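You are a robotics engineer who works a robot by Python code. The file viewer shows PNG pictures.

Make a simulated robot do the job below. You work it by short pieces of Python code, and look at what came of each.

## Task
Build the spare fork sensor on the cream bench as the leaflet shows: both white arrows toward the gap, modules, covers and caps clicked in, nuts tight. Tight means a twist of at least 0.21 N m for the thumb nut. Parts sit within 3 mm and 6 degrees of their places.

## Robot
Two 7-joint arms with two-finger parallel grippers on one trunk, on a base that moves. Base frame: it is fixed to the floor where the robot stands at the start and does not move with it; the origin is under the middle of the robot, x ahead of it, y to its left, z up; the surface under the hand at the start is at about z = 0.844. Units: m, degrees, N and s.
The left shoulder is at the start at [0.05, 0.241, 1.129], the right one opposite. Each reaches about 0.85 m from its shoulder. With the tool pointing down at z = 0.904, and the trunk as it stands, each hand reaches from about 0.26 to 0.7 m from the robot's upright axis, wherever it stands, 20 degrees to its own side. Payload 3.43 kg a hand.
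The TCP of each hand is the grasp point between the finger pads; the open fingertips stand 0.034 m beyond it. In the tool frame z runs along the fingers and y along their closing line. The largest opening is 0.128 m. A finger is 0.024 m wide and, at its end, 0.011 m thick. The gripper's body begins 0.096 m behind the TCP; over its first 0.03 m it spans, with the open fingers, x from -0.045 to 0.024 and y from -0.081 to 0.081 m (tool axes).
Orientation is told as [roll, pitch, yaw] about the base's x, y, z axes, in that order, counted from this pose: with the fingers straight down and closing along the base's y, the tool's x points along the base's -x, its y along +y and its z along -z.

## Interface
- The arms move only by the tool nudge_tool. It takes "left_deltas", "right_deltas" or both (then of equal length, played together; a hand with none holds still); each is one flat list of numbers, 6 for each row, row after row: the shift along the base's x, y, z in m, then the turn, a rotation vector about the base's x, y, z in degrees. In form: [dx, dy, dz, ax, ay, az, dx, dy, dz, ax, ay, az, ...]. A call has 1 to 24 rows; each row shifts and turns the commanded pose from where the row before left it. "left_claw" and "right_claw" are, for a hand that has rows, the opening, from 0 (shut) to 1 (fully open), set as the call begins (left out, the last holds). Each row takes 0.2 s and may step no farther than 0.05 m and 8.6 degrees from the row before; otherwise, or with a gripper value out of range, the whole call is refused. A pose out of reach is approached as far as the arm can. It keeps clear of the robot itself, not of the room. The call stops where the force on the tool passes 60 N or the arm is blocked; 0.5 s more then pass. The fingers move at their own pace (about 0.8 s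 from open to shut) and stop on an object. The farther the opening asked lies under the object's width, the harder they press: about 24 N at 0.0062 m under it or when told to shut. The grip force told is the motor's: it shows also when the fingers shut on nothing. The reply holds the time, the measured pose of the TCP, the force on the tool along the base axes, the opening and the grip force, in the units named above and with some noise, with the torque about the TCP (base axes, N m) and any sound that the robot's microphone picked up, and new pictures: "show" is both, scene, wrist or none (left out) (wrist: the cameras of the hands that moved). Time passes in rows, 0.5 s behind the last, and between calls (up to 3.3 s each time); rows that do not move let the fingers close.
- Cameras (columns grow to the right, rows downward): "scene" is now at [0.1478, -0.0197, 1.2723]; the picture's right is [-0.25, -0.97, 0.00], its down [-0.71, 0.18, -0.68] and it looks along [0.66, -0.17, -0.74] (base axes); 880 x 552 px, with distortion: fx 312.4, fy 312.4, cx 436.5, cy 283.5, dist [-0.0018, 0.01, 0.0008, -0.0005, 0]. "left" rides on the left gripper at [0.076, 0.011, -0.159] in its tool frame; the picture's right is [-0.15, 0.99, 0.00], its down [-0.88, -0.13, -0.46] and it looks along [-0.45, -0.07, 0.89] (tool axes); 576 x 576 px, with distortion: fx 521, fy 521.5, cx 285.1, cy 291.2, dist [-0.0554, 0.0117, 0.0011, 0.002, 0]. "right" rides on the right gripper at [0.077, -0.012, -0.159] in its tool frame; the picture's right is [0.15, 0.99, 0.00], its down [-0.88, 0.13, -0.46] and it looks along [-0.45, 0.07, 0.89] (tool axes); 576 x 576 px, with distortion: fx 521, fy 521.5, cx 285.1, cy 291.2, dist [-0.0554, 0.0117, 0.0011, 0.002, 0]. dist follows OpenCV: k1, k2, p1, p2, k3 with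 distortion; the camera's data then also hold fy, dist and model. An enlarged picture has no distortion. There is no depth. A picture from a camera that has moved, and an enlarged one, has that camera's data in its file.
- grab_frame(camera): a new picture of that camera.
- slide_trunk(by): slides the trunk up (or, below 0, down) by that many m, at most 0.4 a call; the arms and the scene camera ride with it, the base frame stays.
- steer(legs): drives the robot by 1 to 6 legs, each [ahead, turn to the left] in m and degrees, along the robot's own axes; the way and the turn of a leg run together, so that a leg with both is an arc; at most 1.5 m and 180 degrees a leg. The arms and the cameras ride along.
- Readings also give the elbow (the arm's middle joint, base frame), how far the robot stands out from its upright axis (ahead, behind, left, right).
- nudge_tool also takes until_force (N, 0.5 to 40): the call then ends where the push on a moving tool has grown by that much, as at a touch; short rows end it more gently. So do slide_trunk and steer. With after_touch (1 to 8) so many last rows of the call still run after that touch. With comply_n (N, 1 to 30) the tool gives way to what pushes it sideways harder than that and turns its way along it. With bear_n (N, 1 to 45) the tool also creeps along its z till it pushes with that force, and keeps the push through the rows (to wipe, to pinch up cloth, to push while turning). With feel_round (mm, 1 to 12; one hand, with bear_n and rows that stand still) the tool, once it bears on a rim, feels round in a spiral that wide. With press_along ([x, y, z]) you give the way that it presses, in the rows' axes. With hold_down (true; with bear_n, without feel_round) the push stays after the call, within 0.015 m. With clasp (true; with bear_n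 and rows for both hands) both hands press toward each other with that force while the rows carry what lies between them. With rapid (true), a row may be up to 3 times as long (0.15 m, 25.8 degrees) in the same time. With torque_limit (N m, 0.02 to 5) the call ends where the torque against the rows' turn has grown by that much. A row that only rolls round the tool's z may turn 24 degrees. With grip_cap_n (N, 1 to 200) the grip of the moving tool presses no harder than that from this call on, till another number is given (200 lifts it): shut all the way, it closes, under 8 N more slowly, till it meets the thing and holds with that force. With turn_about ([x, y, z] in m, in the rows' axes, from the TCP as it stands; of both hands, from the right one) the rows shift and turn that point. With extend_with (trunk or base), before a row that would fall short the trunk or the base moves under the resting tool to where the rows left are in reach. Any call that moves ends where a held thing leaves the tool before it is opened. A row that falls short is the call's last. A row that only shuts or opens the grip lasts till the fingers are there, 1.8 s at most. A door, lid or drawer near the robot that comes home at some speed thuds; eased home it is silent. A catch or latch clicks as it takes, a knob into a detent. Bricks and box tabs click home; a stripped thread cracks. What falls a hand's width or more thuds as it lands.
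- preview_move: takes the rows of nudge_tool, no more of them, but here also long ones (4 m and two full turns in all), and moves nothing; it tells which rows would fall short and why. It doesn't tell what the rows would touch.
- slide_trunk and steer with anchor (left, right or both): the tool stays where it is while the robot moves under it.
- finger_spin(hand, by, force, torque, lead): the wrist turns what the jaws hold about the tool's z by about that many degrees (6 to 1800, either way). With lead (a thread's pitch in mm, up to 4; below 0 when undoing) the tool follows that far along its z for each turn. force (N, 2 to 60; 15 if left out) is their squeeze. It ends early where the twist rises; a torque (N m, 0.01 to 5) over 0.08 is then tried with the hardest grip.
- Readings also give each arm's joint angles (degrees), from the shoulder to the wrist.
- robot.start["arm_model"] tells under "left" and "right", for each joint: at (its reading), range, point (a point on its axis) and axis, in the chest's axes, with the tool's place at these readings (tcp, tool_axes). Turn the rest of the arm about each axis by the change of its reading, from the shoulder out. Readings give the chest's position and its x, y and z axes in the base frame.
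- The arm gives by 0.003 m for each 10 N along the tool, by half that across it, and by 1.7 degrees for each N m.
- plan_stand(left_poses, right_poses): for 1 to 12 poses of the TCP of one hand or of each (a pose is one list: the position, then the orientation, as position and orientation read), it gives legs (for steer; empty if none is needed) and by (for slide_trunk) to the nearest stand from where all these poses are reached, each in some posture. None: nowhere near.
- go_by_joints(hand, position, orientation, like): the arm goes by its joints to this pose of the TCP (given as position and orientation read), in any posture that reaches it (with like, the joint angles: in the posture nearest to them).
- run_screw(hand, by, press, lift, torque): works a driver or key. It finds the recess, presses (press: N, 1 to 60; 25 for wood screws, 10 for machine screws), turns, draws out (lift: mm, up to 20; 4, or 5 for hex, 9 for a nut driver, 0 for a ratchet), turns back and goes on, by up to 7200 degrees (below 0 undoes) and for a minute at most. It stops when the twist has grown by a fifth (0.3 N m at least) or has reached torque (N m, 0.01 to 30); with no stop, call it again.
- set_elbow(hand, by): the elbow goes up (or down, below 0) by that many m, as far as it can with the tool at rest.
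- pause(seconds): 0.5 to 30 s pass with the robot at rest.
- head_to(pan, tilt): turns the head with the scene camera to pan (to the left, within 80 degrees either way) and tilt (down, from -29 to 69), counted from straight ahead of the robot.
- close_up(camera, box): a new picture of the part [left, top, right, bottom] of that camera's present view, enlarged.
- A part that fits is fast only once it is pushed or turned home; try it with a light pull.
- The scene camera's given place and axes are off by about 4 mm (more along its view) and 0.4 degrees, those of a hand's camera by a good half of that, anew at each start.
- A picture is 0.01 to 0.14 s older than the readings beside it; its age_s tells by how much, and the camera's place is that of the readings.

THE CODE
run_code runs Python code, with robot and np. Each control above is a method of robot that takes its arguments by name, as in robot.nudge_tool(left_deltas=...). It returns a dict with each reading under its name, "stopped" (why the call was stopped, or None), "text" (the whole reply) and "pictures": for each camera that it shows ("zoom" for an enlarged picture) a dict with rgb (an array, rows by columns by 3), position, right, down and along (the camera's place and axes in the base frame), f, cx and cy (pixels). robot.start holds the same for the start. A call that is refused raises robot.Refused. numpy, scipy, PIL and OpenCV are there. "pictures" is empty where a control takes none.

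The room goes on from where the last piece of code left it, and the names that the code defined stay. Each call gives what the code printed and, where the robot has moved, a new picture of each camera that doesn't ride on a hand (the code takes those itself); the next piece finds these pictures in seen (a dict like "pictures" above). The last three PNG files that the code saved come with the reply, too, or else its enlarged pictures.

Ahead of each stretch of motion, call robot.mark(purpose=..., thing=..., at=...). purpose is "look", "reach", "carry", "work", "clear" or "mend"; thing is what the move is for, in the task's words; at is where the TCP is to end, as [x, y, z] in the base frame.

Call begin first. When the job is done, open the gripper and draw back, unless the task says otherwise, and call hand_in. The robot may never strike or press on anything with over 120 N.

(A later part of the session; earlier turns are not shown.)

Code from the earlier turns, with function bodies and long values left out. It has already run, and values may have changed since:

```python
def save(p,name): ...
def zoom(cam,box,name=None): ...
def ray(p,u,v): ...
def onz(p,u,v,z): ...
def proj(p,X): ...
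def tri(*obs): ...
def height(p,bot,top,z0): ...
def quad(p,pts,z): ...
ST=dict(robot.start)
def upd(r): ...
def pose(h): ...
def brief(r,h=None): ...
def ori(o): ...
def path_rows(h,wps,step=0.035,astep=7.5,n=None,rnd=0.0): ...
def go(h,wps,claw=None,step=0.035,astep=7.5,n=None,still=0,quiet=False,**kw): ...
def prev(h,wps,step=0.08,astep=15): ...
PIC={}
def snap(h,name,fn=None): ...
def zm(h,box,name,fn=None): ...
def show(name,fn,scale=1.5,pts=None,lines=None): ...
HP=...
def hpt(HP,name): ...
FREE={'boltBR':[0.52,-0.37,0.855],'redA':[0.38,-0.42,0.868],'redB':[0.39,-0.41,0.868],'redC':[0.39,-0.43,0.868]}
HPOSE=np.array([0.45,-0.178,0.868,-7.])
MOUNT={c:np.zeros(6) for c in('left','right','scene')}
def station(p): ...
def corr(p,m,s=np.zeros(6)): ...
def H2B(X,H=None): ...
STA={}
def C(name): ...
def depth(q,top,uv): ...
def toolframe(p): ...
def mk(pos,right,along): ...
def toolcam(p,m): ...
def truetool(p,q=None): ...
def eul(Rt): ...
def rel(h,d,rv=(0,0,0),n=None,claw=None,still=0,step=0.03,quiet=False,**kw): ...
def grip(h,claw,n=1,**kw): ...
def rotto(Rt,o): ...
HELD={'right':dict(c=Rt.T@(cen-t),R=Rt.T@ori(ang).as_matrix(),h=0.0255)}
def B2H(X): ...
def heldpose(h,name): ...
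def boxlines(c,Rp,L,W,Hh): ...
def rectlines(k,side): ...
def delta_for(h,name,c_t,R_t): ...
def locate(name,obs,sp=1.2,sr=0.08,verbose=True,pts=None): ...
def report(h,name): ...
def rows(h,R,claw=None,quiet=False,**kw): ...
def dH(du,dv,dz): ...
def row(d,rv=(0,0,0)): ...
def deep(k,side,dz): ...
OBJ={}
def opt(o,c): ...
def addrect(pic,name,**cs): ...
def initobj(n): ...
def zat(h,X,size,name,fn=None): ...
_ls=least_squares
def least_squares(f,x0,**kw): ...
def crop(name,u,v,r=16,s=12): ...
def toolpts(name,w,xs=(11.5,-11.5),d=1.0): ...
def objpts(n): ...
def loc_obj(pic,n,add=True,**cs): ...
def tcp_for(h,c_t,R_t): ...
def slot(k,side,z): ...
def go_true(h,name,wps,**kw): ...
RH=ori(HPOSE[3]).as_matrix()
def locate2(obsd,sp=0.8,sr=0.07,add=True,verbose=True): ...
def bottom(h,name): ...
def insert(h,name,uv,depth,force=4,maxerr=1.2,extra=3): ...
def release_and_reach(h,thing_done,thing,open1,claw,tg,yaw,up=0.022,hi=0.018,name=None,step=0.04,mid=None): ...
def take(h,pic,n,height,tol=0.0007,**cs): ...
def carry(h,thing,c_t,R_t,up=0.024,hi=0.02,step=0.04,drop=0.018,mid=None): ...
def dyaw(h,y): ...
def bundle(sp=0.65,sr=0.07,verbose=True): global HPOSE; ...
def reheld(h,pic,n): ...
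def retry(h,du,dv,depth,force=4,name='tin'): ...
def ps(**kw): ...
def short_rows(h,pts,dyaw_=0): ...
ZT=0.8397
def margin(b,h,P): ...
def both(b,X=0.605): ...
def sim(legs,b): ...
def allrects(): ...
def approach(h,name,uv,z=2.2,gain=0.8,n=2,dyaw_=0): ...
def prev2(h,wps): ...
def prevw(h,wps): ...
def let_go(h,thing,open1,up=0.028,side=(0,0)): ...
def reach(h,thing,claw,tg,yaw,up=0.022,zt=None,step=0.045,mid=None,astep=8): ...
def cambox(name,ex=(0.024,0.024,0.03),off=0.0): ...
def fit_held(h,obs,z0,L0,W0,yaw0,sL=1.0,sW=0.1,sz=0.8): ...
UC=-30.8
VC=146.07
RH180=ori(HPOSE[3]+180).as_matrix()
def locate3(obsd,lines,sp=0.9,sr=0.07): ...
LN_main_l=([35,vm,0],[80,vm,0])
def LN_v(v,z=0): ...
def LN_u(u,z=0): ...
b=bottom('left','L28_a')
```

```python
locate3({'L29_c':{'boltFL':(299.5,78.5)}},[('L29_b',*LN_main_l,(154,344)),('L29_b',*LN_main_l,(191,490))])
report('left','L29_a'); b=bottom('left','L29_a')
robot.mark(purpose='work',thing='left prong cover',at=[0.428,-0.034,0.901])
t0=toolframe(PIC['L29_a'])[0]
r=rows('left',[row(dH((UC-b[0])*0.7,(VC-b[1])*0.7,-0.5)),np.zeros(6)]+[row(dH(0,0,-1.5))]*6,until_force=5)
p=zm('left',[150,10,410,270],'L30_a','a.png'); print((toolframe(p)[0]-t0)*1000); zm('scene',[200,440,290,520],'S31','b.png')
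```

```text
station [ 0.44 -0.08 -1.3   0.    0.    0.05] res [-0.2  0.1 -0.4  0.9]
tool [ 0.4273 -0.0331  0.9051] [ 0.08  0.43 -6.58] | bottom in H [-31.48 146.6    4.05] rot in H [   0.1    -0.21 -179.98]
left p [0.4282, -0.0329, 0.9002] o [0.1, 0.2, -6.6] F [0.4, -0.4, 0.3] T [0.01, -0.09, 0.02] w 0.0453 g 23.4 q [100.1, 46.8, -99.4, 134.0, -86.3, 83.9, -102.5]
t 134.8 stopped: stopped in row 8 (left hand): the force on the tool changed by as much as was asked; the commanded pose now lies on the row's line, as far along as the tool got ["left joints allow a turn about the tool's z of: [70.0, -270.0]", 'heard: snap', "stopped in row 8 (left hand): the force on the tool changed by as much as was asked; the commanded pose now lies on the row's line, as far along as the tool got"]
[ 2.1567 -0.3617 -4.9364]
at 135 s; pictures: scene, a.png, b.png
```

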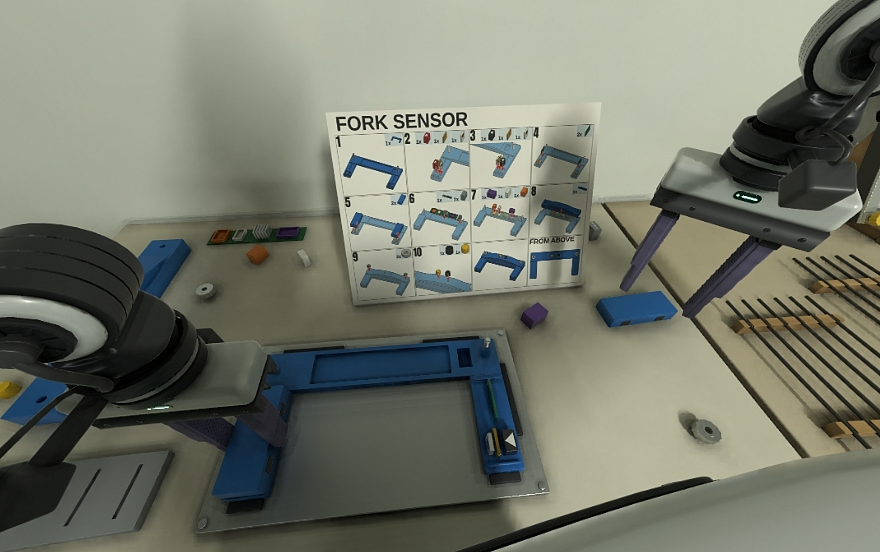

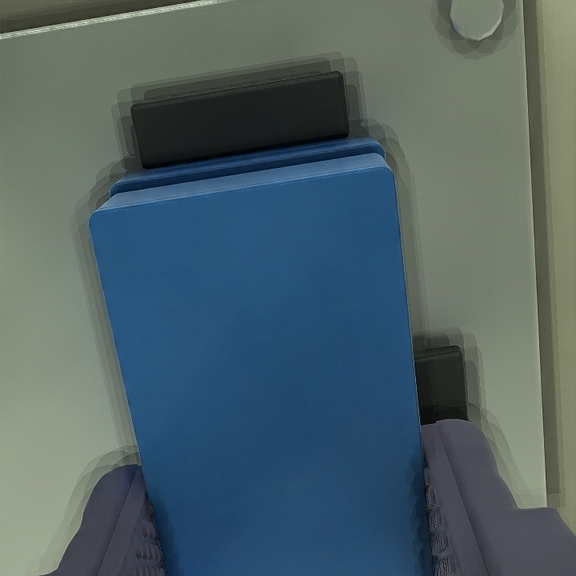

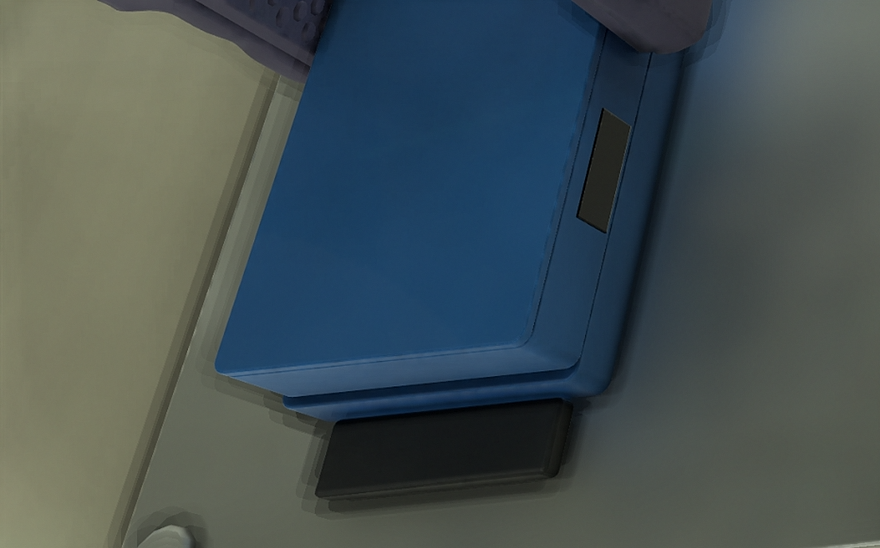

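```python
t0=toolframe(PIC['L30_a'])[0]
r=rows('left',[row(dH(0,0,0.9))]*2+[np.zeros(6)]*2); print(ST.get('left_mean force'))
p=zm('left',[150,10,410,270],'L31_a','a.png'); print((toolframe(p)[0]-t0)*1000); zm('scene',[200,440,290,520],'S32','b.png')
```

```text
left p [0.4297, -0.0328, 0.9013] o [0.2, 0.2, -6.6] F [-0.4, 0.5, -2.5] T [0.07, -0.07, 0.02] w 0.0453 g 23.5 q [100.2, 46.7, -99.3, 134.0, -86.1, 84.1, -102.5]
t 135.7 stopped: None ["left joints allow a turn about the tool's z of: [70.0, -270.0]"]
[0.32, 0.06, -2.64]
[-1.2156  0.2596  0.4913]
at 136 s; pictures: scene, a.png, b.png
```

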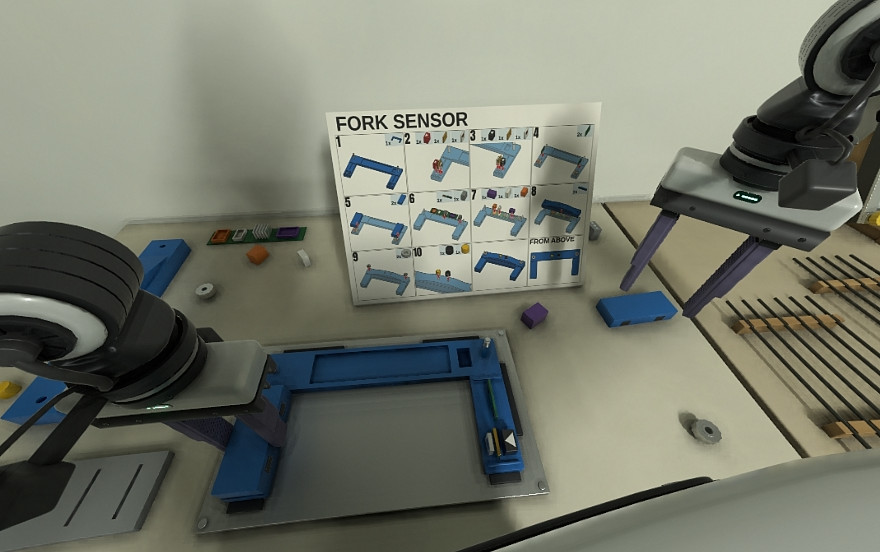

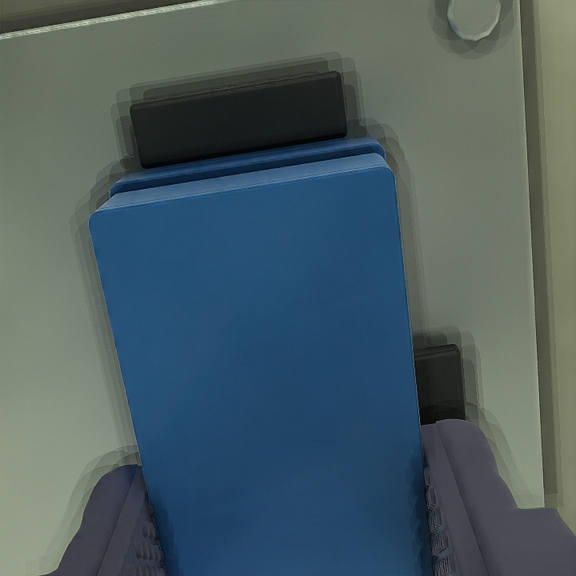

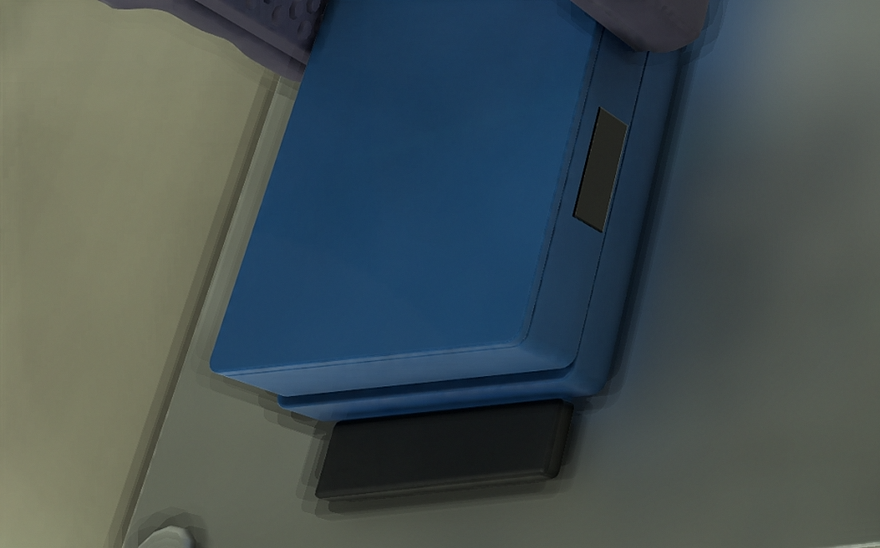

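```python
r=rows('left',[row(dH(0,0,-1.5))]*2)
zm('scene',[200,440,290,520],'S33','b.png')
x0,y0,th0=ST['robot x, y, heading']
def both2(b,X=0.585):
    x,y,th=b; f=lambda X,Y,yw:[float(v) for v in np.r_[ori(th).apply([X,Y,0])[:2]+[x,y],0.93,0,0,th+yw]]
    return ps(left_poses=[f(X,0.24,45),f(0.42,-0.09,45),f(0.2,0.72,45),f(0.31,0.24,45)],right_poses=[f(X,-0.24,-45),f(0.42,0.09,-45),f(0.2,-0.72,-45),f(0.31,-0.24,-45)])
for dth in(0,-15,-30,-45,15): print(dth,str(both2((x0,y0,th0+dth))).replace('np.float64',''))
print('board',ps(left_poses=[[0.868,0.035,0.885,0,0,83],[0.5,-0.19,0.90,0,0,83]]))
print('orange',ps(left_poses=[[0.793,0.031,0.885,0,0,57],[0.51,-0.11,0.90,0,0,83]]))
show('SA_board','a.png',1); show('SB_board','c.png',1)
```

```text
left p [0.4289, -0.0329, 0.9015] o [0.1, 0.2, -6.8] F [-0.7, 0.3, 3.1] T [0.01, -0.02, 0.01] w 0.0453 g 24.2 q [100.0, 46.9, -99.4, 134.0, -86.4, 83.9, -102.7]
t 136.4 stopped: None ["left joints allow a turn about the tool's z of: [70.0, -270.0]"]
0 (0.121, -0.201, 2.3, -0.1)
-15 legs: None
by: None
-30 legs: None
by: None
-45 legs: None
by: None
15 legs: None
by: None
board (np.float64(0.112), np.float64(0.024), -87.7, -0.1)
orange (np.float64(0.115), np.float64(-0.051), -27.7, 0.0)
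at 136 s; pictures: scene, b.png, a.png, c.png
```

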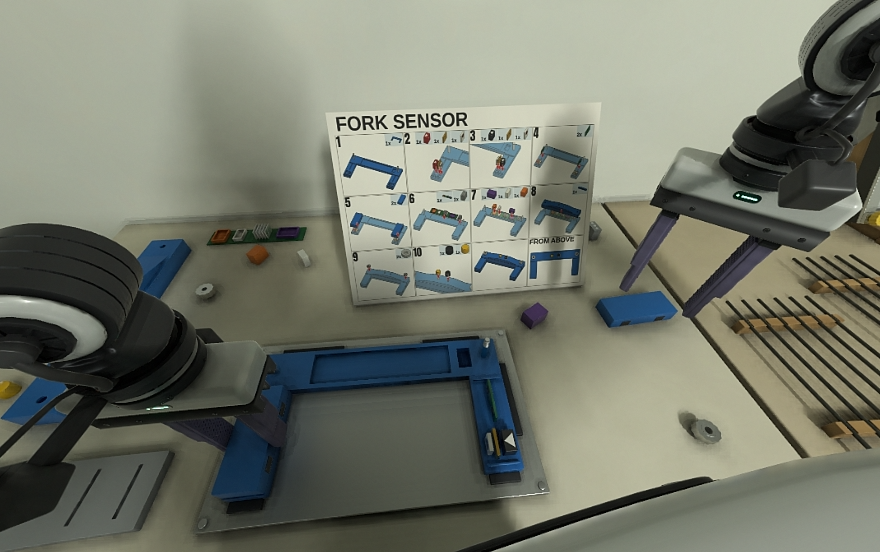

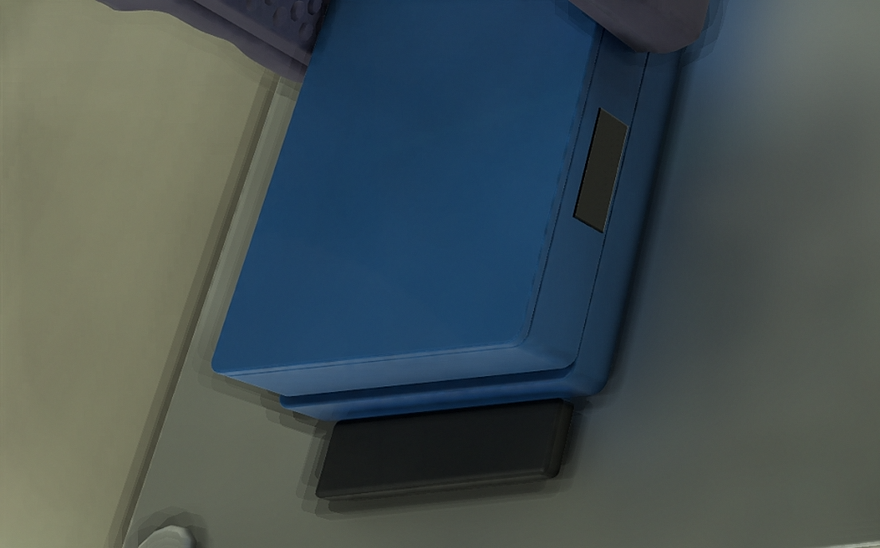

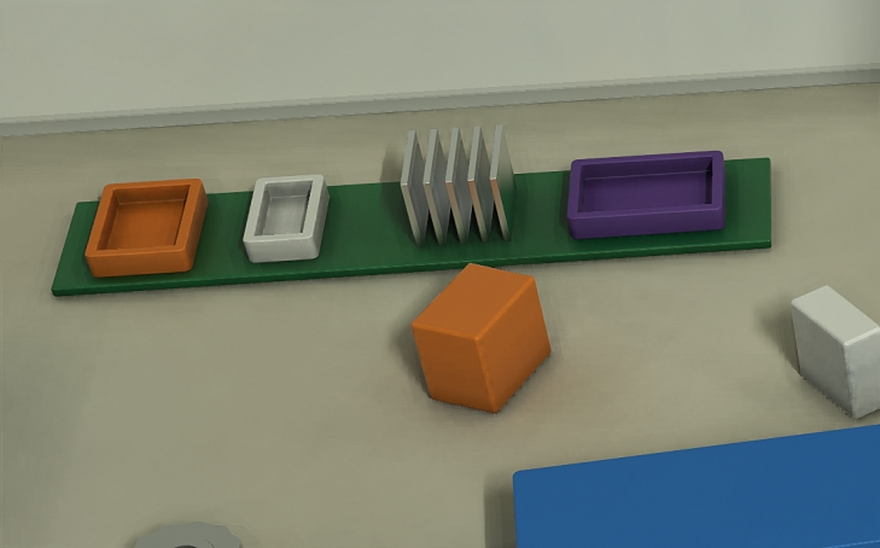

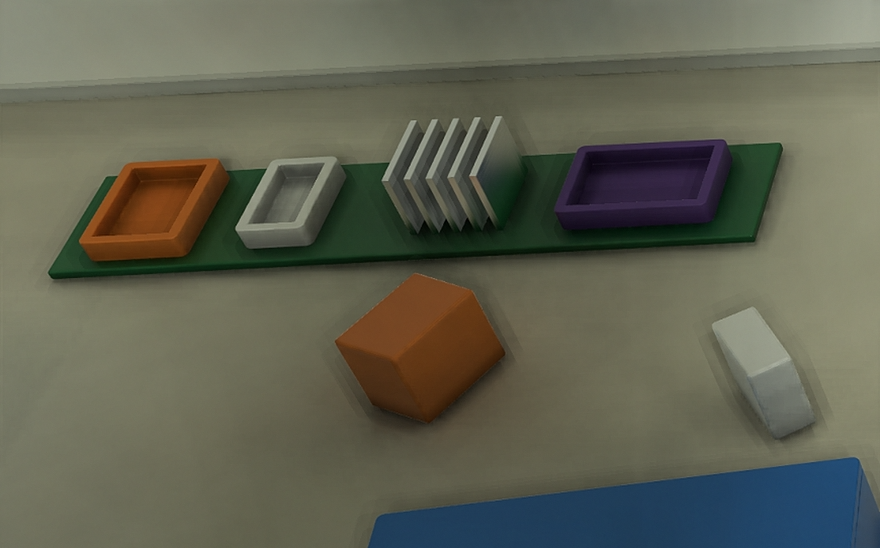

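```python
let_go('left','left prong cover',0.46,up=0.035)
robot.mark(purpose='reach',thing='main board',at=[0.868,0.035,0.885])
p0=pose('left')[0]
go('left',[(p0+[0.01,0.02,0.03],None),([0.62,0.22,0.98],11)],claw=0.3,step=0.045)
snap('left','L32'); 
o=OBJ['covR']; tg=o[:3]/1000+[0,0,0.034-0.012]
print(prevw('right',[(tg+[0,0,0.05],-92.2),(tg,-92.2),(tg+[0,0,0.07],-92.2),(H2B([-0.031,-0.146,0.09]),-6.8),(H2B([-0.031,-0.146,0.04]),-6.8)]))
zm('right',[470,100,576,206],'R19_p')
robot.mark(purpose='reach',thing='right prong cover',at=list(tg))
snap('right','_tmp'); go_true('right','_tmp',[(tg+[-0.003,0.004,0.045],-92.2),(tg+[0,0,0.025],-92.2),(tg,-92.2)],claw=0.49,still=1)
snap('right','R20','a.png'); zm('scene',[215,340,335,505],'S34','b.png'); zm('scene',[420,330,540,490],'S35','c.png')
```

```text
left p [0.6187, 0.2209, 0.981] o [0.0, 0.1, 10.8] F [0.5, 0.5, -0.7] T [0.01, -0.02, -0.01] w 0.0381 g 0.0 q [103.8, 58.0, -95.7, 79.4, -83.8, 97.3, -150.2]
t 140.4 stopped: None ["left joints allow a turn about the tool's z of: [20.0, -320.0]"]
every row is in reach
right p [0.5239, -0.6243, 0.884] o [-0.1, -0.2, -92.0] F [-0.7, 0.5, -0.5] T [-0.01, 0.03, 0.0] w 0.063 g 0.1 q [83.7, 83.9, -86.2, 109.3, -91.5, 88.0, -60.3]
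t 142.5 stopped: None ["right joints allow a turn about the tool's z of: [230.0, -110.0]"]
at 143 s; pictures: scene, a.png, b.png, c.png
```

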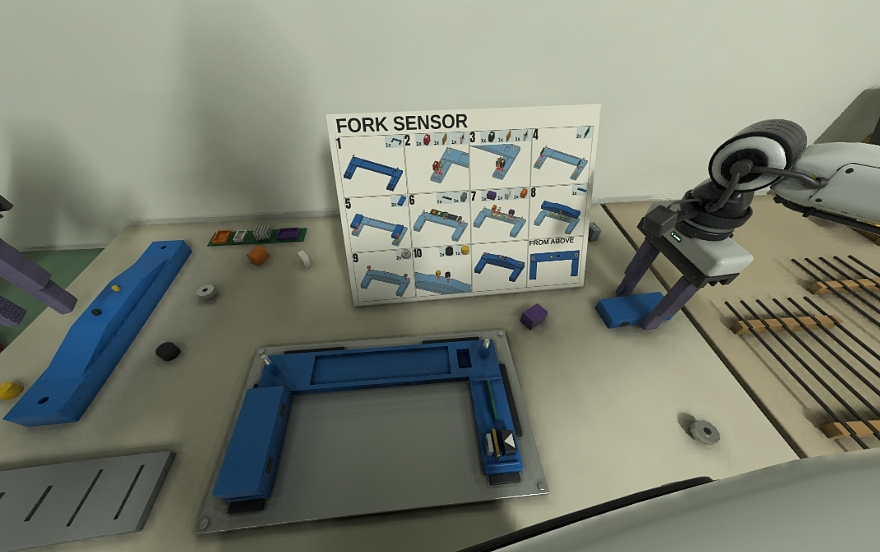

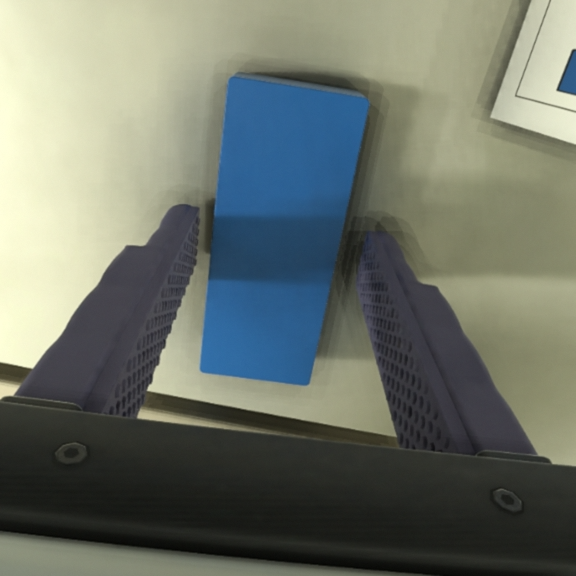

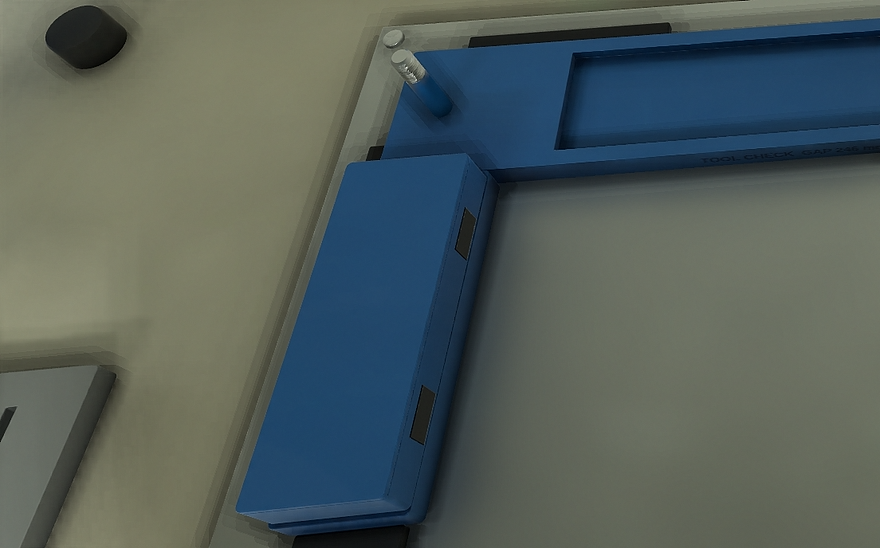

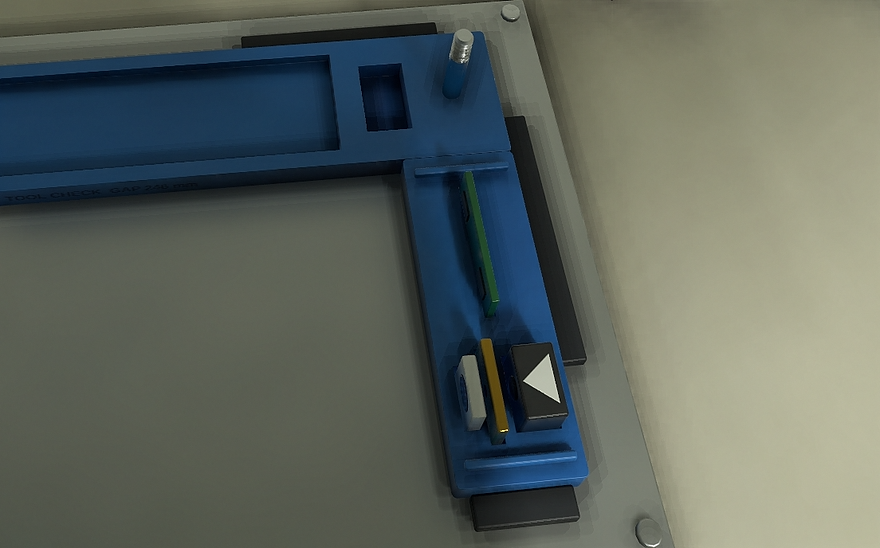

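```python
HF={k:B2H(FREE[k]) for k in FREE if k[:2] in('b2','r2')}
FREE['boltFR']=tri((C('SB_right'),650,528),(C('S16'),657,442),(C('R1'),115,34))[0]; FREE['boltBL']=tri((C('SB_left'),391,36),(C('S_left'),253,46))[0]
print([B2H(FREE[k])*1000 for k in('boltFL','boltFR','boltBL','boltBR')])
HP0=HPOSE.copy()
def refit_housing(obsd,sig=2.0):
    global HPOSE,RH,RH180
    p0=PIC[list(obsd)[0]]; H0=HPOSE.copy()
    def f(x):
        H=H0+[x[6]/1000,x[7]/1000,0,x[8]]; r=[]
        for n,o in obsd.items():
            X=np.array([H2B(HF[k],H) if k in HF else FREE[k] if k in FREE else H2B(hpt(HP,k),H) for k in o])
            r.append(((proj(corr(PIC[n],MOUNT[PIC[n]['cam']],x[:6]),X)-np.array(list(o.values())))/0.8).ravel())
        return np.r_[np.concatenate(r),x[:6]/np.r_[.7,.7,.7,.07,.07,.07],x[6:8]/sig,x[8]/0.5]
    r=_ls(f,np.zeros(9),loss='soft_l1',f_scale=2); x=r.x; HPOSE=H0+[x[6]/1000,x[7]/1000,0,x[8]]
    for n in obsd: STA[station(PIC[n])]=x[:6]
    for k in HF: FREE[k]=H2B(HF[k])
    RH=ori(HPOSE[3]).as_matrix(); RH180=ori(HPOSE[3]+180).as_matrix()
    print('shift',x[6:].round(2),'station',x[:6].round(2),'res',(r.fun[:-9]*0.8).round(1))
refit_housing({'S35':{'main.0.br':(329,55),'main.0.fr':(340,150),'term.0.bl':(358,66),'term.0.br':(401,63),'term.0.fr':(412,128),'term.0.fl':(367,131),'stud.R.t':(463,36),'b2A':(523,381),'b2B':(549,353),'b2C':(560,404),'boltBR':(510,12),'boltFR':(649,531)},
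 'S34':{'main.0.bl':(572,53),'main.0.fl':(554,149),'stud.L.t':(401,56),'boltBL':(393,38)}})
print('leaflet corner',onz(C('R20'),491,118,0.845),onz(C('R20'),491,118,0.84))
grip('right',0)
zm('right',[205,45,385,225],'R21_a','a.png'); zm('right',[175,280,335,440],'R21_b','b.png')
```

```text
[array([-106.7862,  187.0123,  -11.6047]), array([-106.1711, -187.2518,  -12.1519]), array([101.9988, 187.304 , -11.4459]), array([ 102.2618, -186.9388,  -11.3962])]
shift [-0.05  0.61 -0.18] station [-0.16 -0.22  0.29  0.    0.    0.02] res [-0.1  0.1  0.7 -0.4  0.   0.5 -0.   0.4  0.3  0.   0.4  0.5  1.5  0.2 -0.7 -0.5 -0.8 -0.1 -0.4 -0.8  0.6 -0.3  0.2 -0.   0.5 -0.  -0.3  0.5 -0.5
  0.1 -0.8 -0.1]
leaflet corner [ 0.5922 -0.5692  0.845 ] [ 0.5942 -0.5698  0.84  ]
right p [0.5237, -0.6245, 0.884] o [0.0, -0.2, -92.0] F [0.4, -0.8, -1.0] T [0.06, -0.01, 0.01] w 0.0454 g 24.4 q [83.7, 84.0, -86.2, 109.4, -91.5, 88.0, -60.3]
t 143.9 stopped: None ["right joints allow a turn about the tool's z of: [230.0, -110.0]"]
at 144 s; pictures: scene, a.png, b.png
```

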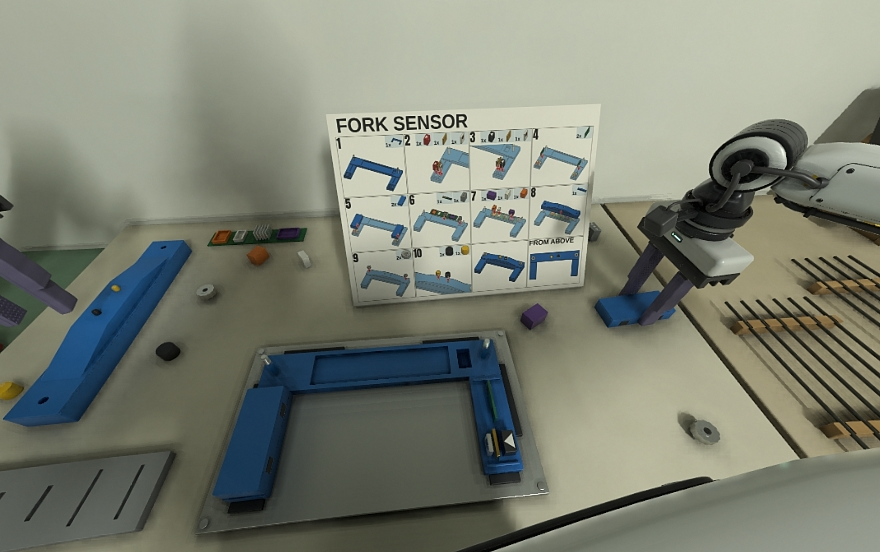

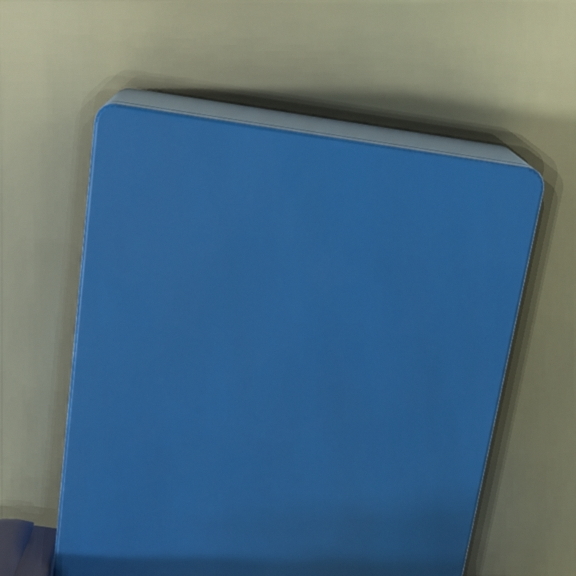

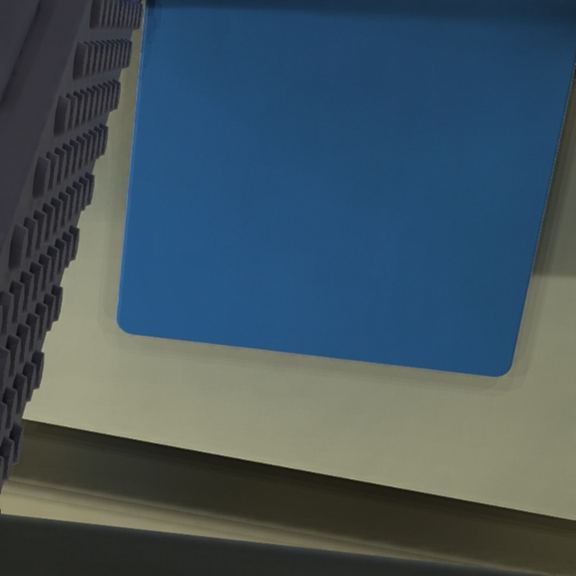

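```python
x,c,Rr=fit_held('right',[('R21_a','fr',(96.6,101)),('R21_a','fl',(546,169.5)),('R21_b','br',(116,332)),('R21_b','bl',(509,378.5))],860.5,115.8,46,-92.2,sL=0.3)
HELD['right']=dict(c=c,R=Rr,h=0.0207)
tg,e=tcp_for('right',H2B([UC/1000,-VC/1000,0.0207+0.022]),RH); print(tg,e)
p0=toolframe(snap('right','_tmp'))[0]
robot.mark(purpose='carry',thing='right prong cover',at=list(tg-[0,0,0.022]))
go_true('right','_tmp',[(p0+[0,0,0.025],None),(p0+[-0.035,0.025,0.075],-86),(np.r_[tg[:2]+[0.003,-0.03],0.958],-14),(tg+[0,0,0.02],list(e)),(tg,list(e))],step=0.04,astep=8,still=1)
snap('right','R22','a.png'); zm('right',[150,10,410,270],'R22_a','b.png'); zm('scene',[440,365,560,505],'S36','c.png')
```

```text
rect [ 522.6  -623.08  860.01  -91.78  115.71   46.  ] res [-0.3 -0.3  0.4  0.1  0.2  0.7 -0.3 -0.4] in tool [ 2.95 -0.01 21.88] tool [ -0.01  -0.15 -91.97]
[ 0.3967 -0.3236  0.9261] [-0.0067 -0.1458 -7.1591]
right p [0.395, -0.3205, 0.9246] o [0.2, 0.3, -7.2] F [0.0, 0.6, -0.7] T [-0.04, 0.0, 0.0] w 0.0454 g 23.8 q [92.0, 40.4, -83.8, 140.0, -83.1, 93.5, -70.6]
t 147.5 stopped: None ["right joints allow a turn about the tool's z of: [240.0, -100.0]"]
at 147 s; pictures: scene, a.png, b.png, c.png
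```

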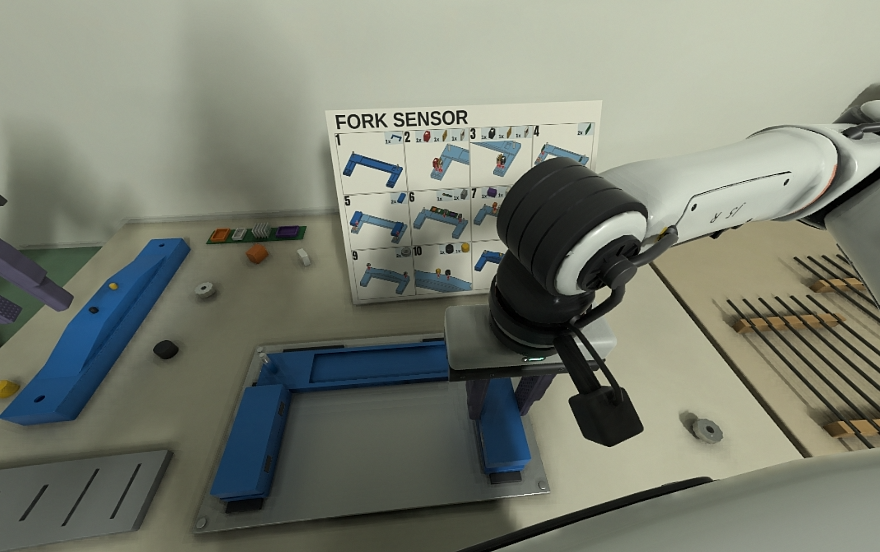

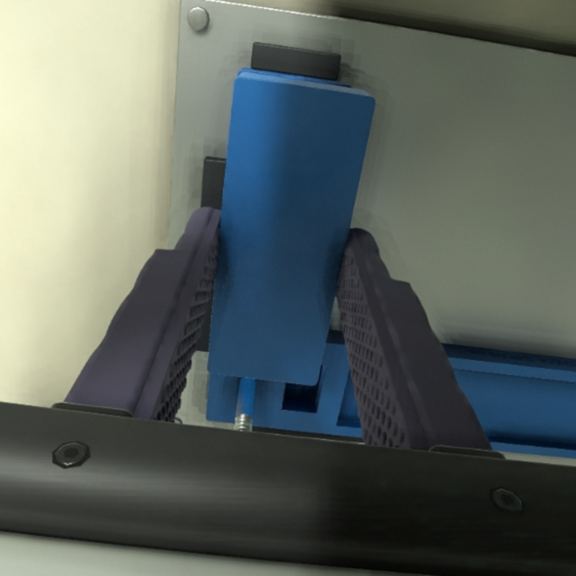

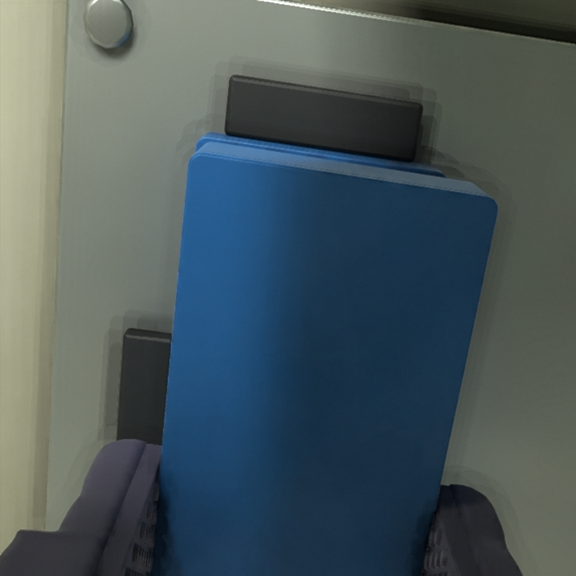

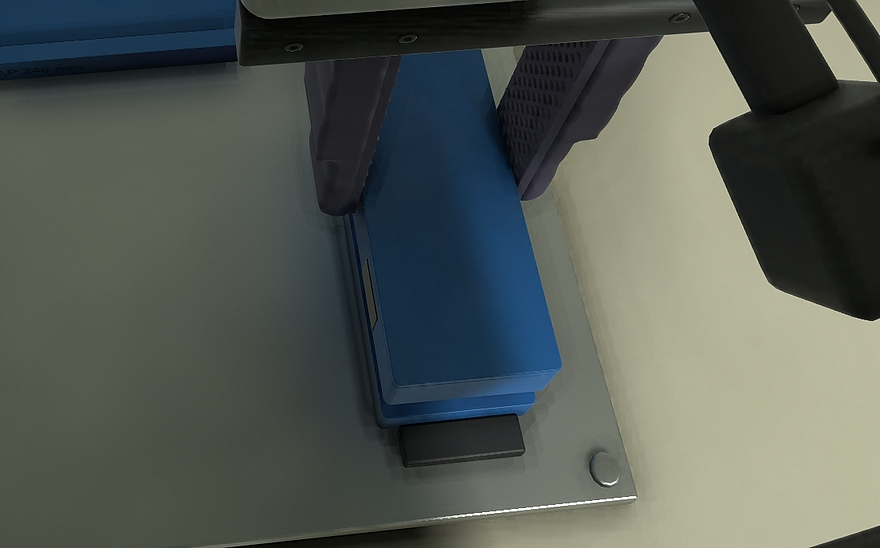

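```python
zm('right',[235,320,375,460],'R22_b','a.png'); zm('right',[160,0,280,120],'R22_c','b.png')
```

```text
at 147 s; pictures: a.png, b.png
```

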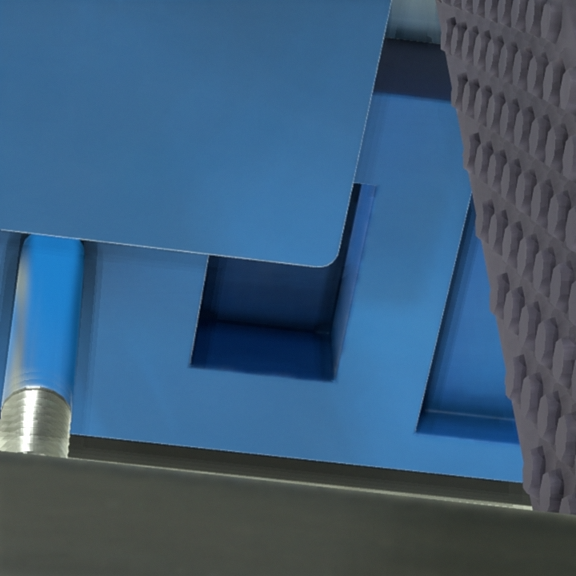

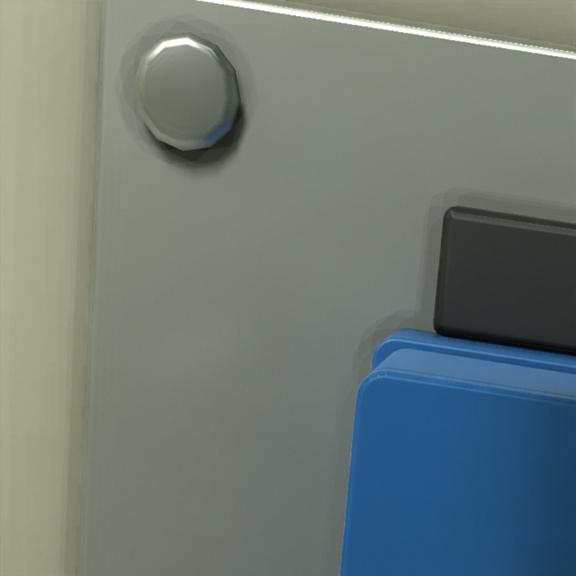

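```python
locate3({'R22_c':{'boltFR':(186,92.5)},'R22_b':{'term.0.br':(189,367),'term.0.bl':(336,381),'term.0.fl':(378,185),'main.0.br':(415,432)}},[('R22_c',*LN_v(-169.07,-1),(372,366))])
report('right','R22_b')
b=bottom('right','R22_b')
if abs(UC-b[0])<4 and abs(VC+b[1])<4:
    rows('right',[row(dH((UC-b[0])*0.85,(-VC-b[1])*0.85,-2)),np.zeros(6)]+[row(dH(0,0,(6+2-b[2])/3))]*3+[np.zeros(6)],until_force=4)
    zm('right',[235,320,375,460],'R23_b','a.png'); zm('right',[160,0,280,120],'R23_c','b.png')
```

```text
station [-0.42 -1.22 -0.59 -0.04  0.06  0.01] res [-1.8 -0.1  0.7 -1.7 -1.3  0.5 -1.4  1.3  1.8 -0.6  3.3]
tool [ 0.3953 -0.3215  0.9248] [-0.01  0.15 -7.17] | bottom in H [ -32.73 -144.13   20.74] rot in H [ 0.    0.3  -0.01]
right p [0.3994, -0.3222, 0.9117] o [0.1, 0.3, -7.3] F [1.3, 1.0, -0.7] T [0.02, -0.02, 0.01] w 0.0454 g 24.0 q [91.0, 41.2, -87.7, 139.9, -87.1, 91.2, -71.5]
t 149.0 stopped: None ["right joints allow a turn about the tool's z of: [240.0, -100.0]"]
at 149 s; pictures: scene, a.png, b.png
```

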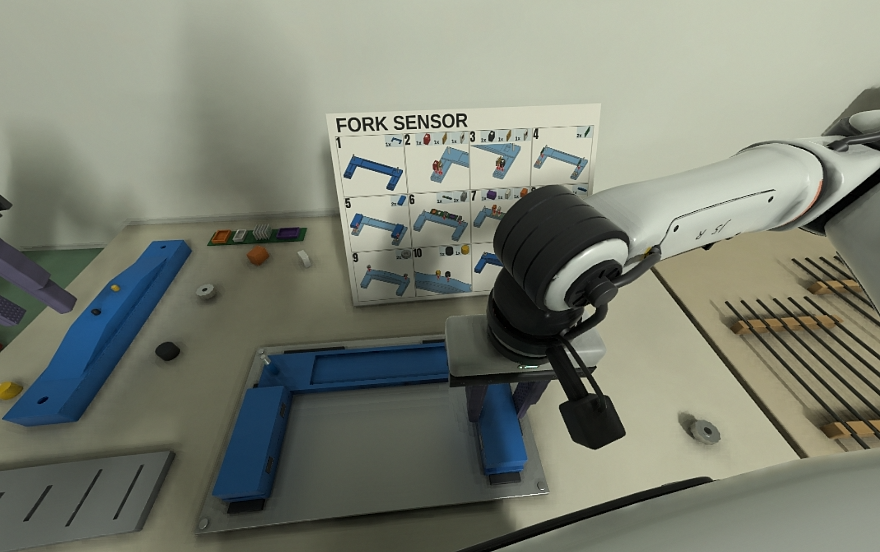

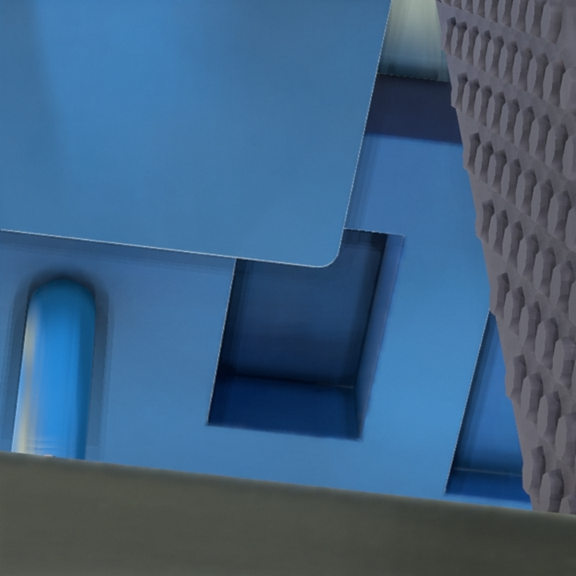

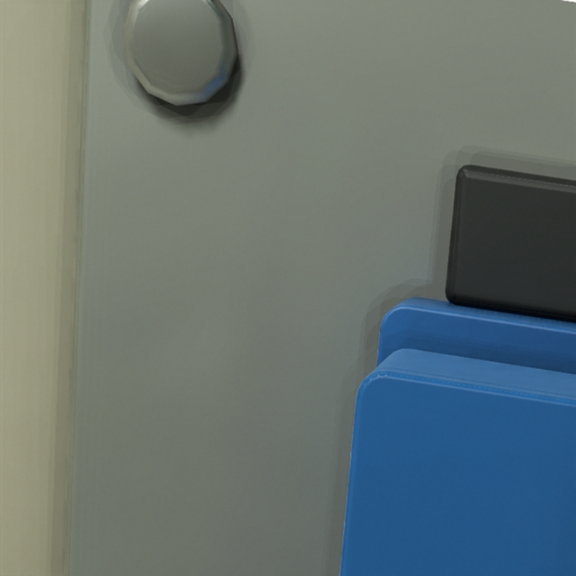

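```python
locate3({'R23_c':{'boltFR':(179,43)},'R23_b':{'term.0.br':(206,425),'term.0.bl':(362,439),'term.0.fl':(405,235),'main.0.br':(443,493)}},[('R23_c',*LN_v(-169.07,-1),(378.5,345)),('R23_c',*LN_v(-169.07,-1),(377,364))])
report('right','R23_b')
c,Rp,t,Rt=heldpose('right','R23_b'); ln=boxlines(c,Rp,0.1158,0.046,0.0207)+boxlines(H2B([-0.0306,-0.14607,0]),RH,0.1184,0.046,0.0)
zm('right',[205,45,385,225],'R23_a'); show(C('R23_a'),'a.png',1.5,lines=ln)
```

```text
station [ 0.04 -0.74 -0.79 -0.05  0.07  0.03] res [-5.2  0.   0.3 -1.5 -2.7  1.  -0.5  1.3  2.8 -1.4  1.5  1.3]
tool [ 0.3985 -0.3233  0.9101] [ 0.04  0.2  -7.31] | bottom in H [ -29.3  -145.54    5.99] rot in H [ 0.05  0.34 -0.15]
at 149 s; pictures: a.png
```

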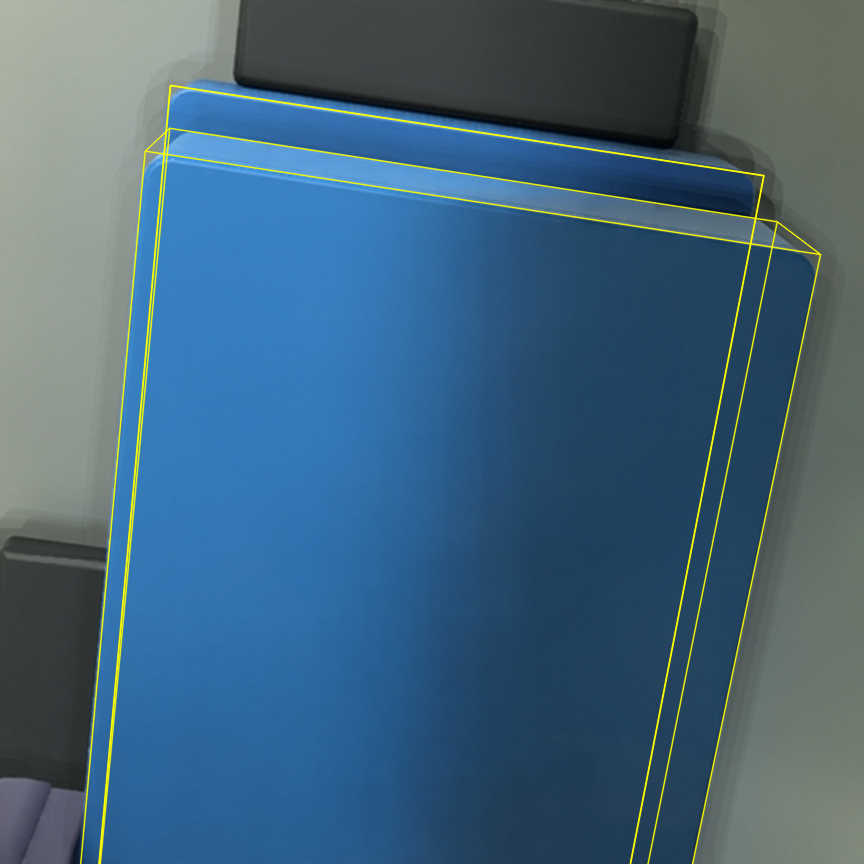

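```python
b=bottom('right','R23_b')
robot.mark(purpose='work',thing='right prong cover',at=[0.397,-0.3238,0.904])
t0=toolframe(PIC['R23_b'])[0]
r=rows('right',[row(dH((UC-b[0])*0.85,(-VC-b[1])*0.85,-1.2),[0,-0.15,0.1]),np.zeros(6)]+[row(dH(0,0,-1.5))]*7,until_force=6)
p=zm('right',[205,45,385,225],'R24_a','a.png'); print((toolframe(p)[0]-t0)*1000); zm('scene',[465,425,545,495],'S37','b.png'); zm('right',[235,320,375,460],'R24_b','c.png')
```

```text
right p [0.3972, -0.3228, 0.905] o [0.0, 0.0, -7.2] F [-0.3, -1.1, -0.1] T [-0.01, -0.05, -0.03] w 0.0454 g 23.9 q [90.2, 41.1, -88.4, 140.4, -88.7, 91.0, -71.1]
t 151.2 stopped: stopped in row 9 (right hand): the force on the tool changed by as much as was asked; the commanded pose now lies on the row's line, as far along as the tool got ["right joints allow a turn about the tool's z of: [240.0, -100.0]", 'heard: snap', "stopped in row 9 (right hand): the force on the tool changed by as much as was asked; the commanded pose now lies on the row's line, as far along as the tool got"]
[-3.2955 -0.4254 -5.7576]
at 151 s; pictures: scene, a.png, b.png, c.png
```

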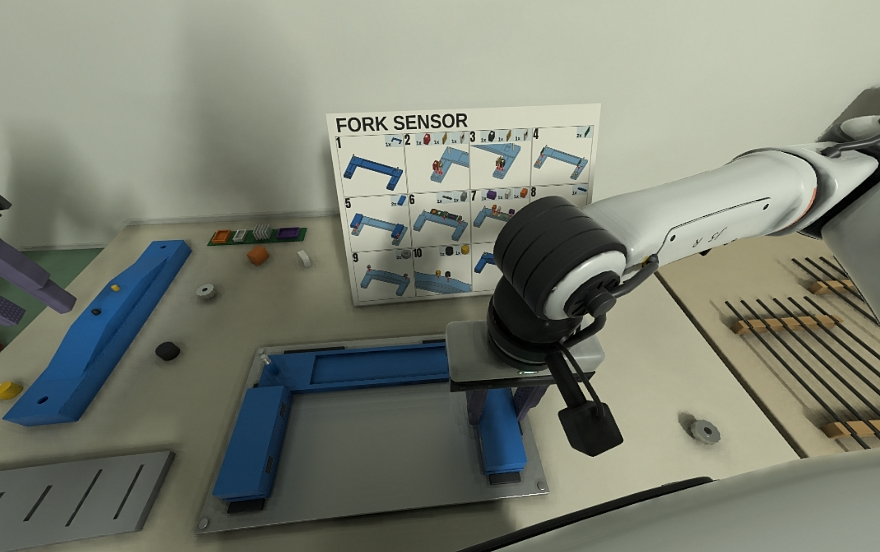

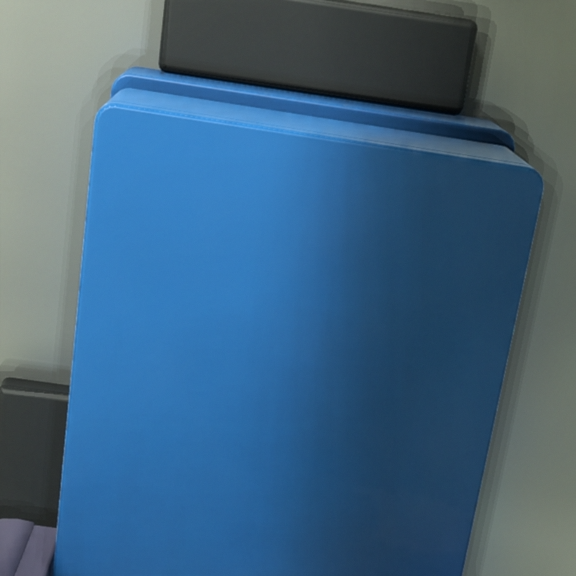

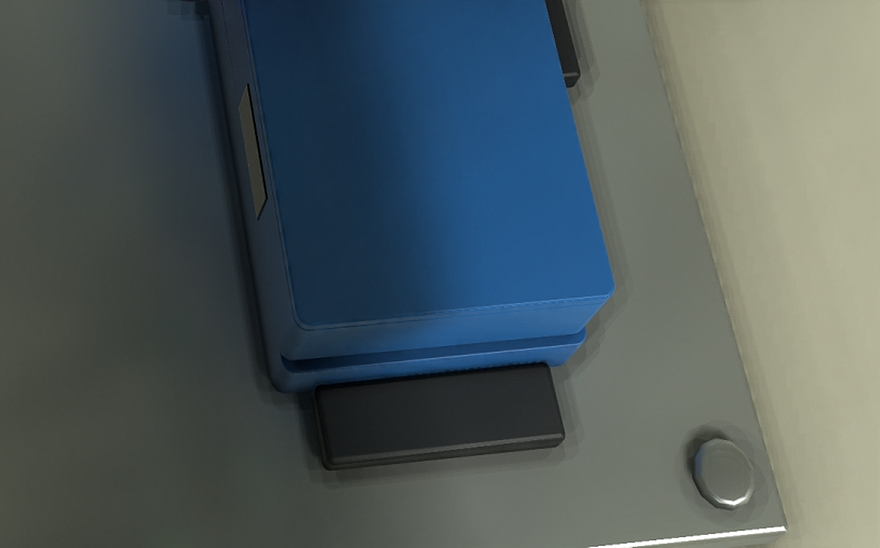

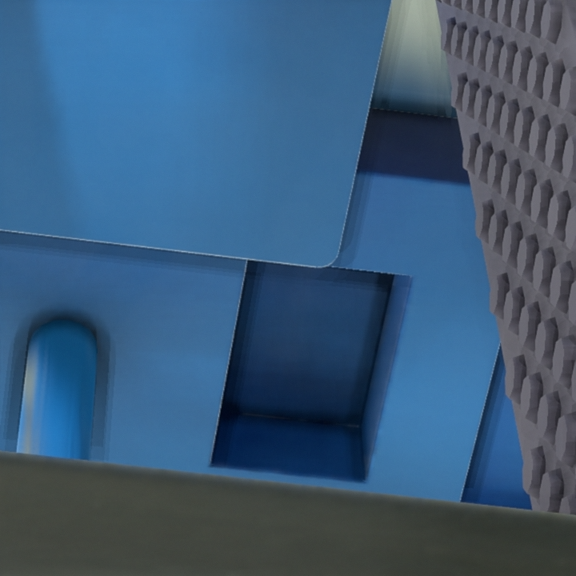

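```python
r=rows('right',[row(dH(0,0,0.75))]*2+[np.zeros(6)]*2); print(ST.get('right_mean force'))
zm('right',[205,45,385,225],'R25_a','a.png')
X,e=tri((C('SB_term'),513,271),(C('S14'),453,236)); print('terminal corner',X,e)
B,hh=height(C('SB_term'),(456,386),(513,271),ZT); print(B,hh)
q=C('SB_term'); zt_=ZT+hh
P=np.array([onz(q,u,v,zt_) for u,v in[(429,281),(513,271),(432,180),(459,256),(433,227),(409,199)]]); print(P)
e=P[5]-P[3]; print('yaw',np.degrees(np.arctan2(e[1],e[0])),np.linalg.norm(P[0]-P[1]),np.linalg.norm(P[2]-P[1]))
zm('scene',[575,90,635,130],'S38','b.png')
```

```text
right p [0.3973, -0.3228, 0.9051] o [0.0, 0.0, -7.2] F [-0.1, 0.0, -3.3] T [-0.04, -0.04, 0.0] w 0.0454 g 23.6 q [90.2, 41.1, -88.4, 140.4, -88.6, 91.0, -71.1]
t 152.1 stopped: None ["right joints allow a turn about the tool's z of: [240.0, -100.0]"]
[0.3, 0.29, -2.72]
terminal corner [ 0.7119 -0.6696  0.8668] [0.07, 0.07]
[ 0.7105 -0.6681  0.8397] 0.02841937339523881
[[ 0.711  -0.6506  0.8681]
 [ 0.7106 -0.6681  0.8681]
 [ 0.7397 -0.6682  0.8681]
 [ 0.7168 -0.6604  0.8681]
 [ 0.726  -0.6603  0.8681]
 [ 0.735  -0.6605  0.8681]]
yaw -0.3436890348450276 0.017479106361633672 0.029161050460734764
at 152 s; pictures: scene, a.png, b.png
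```

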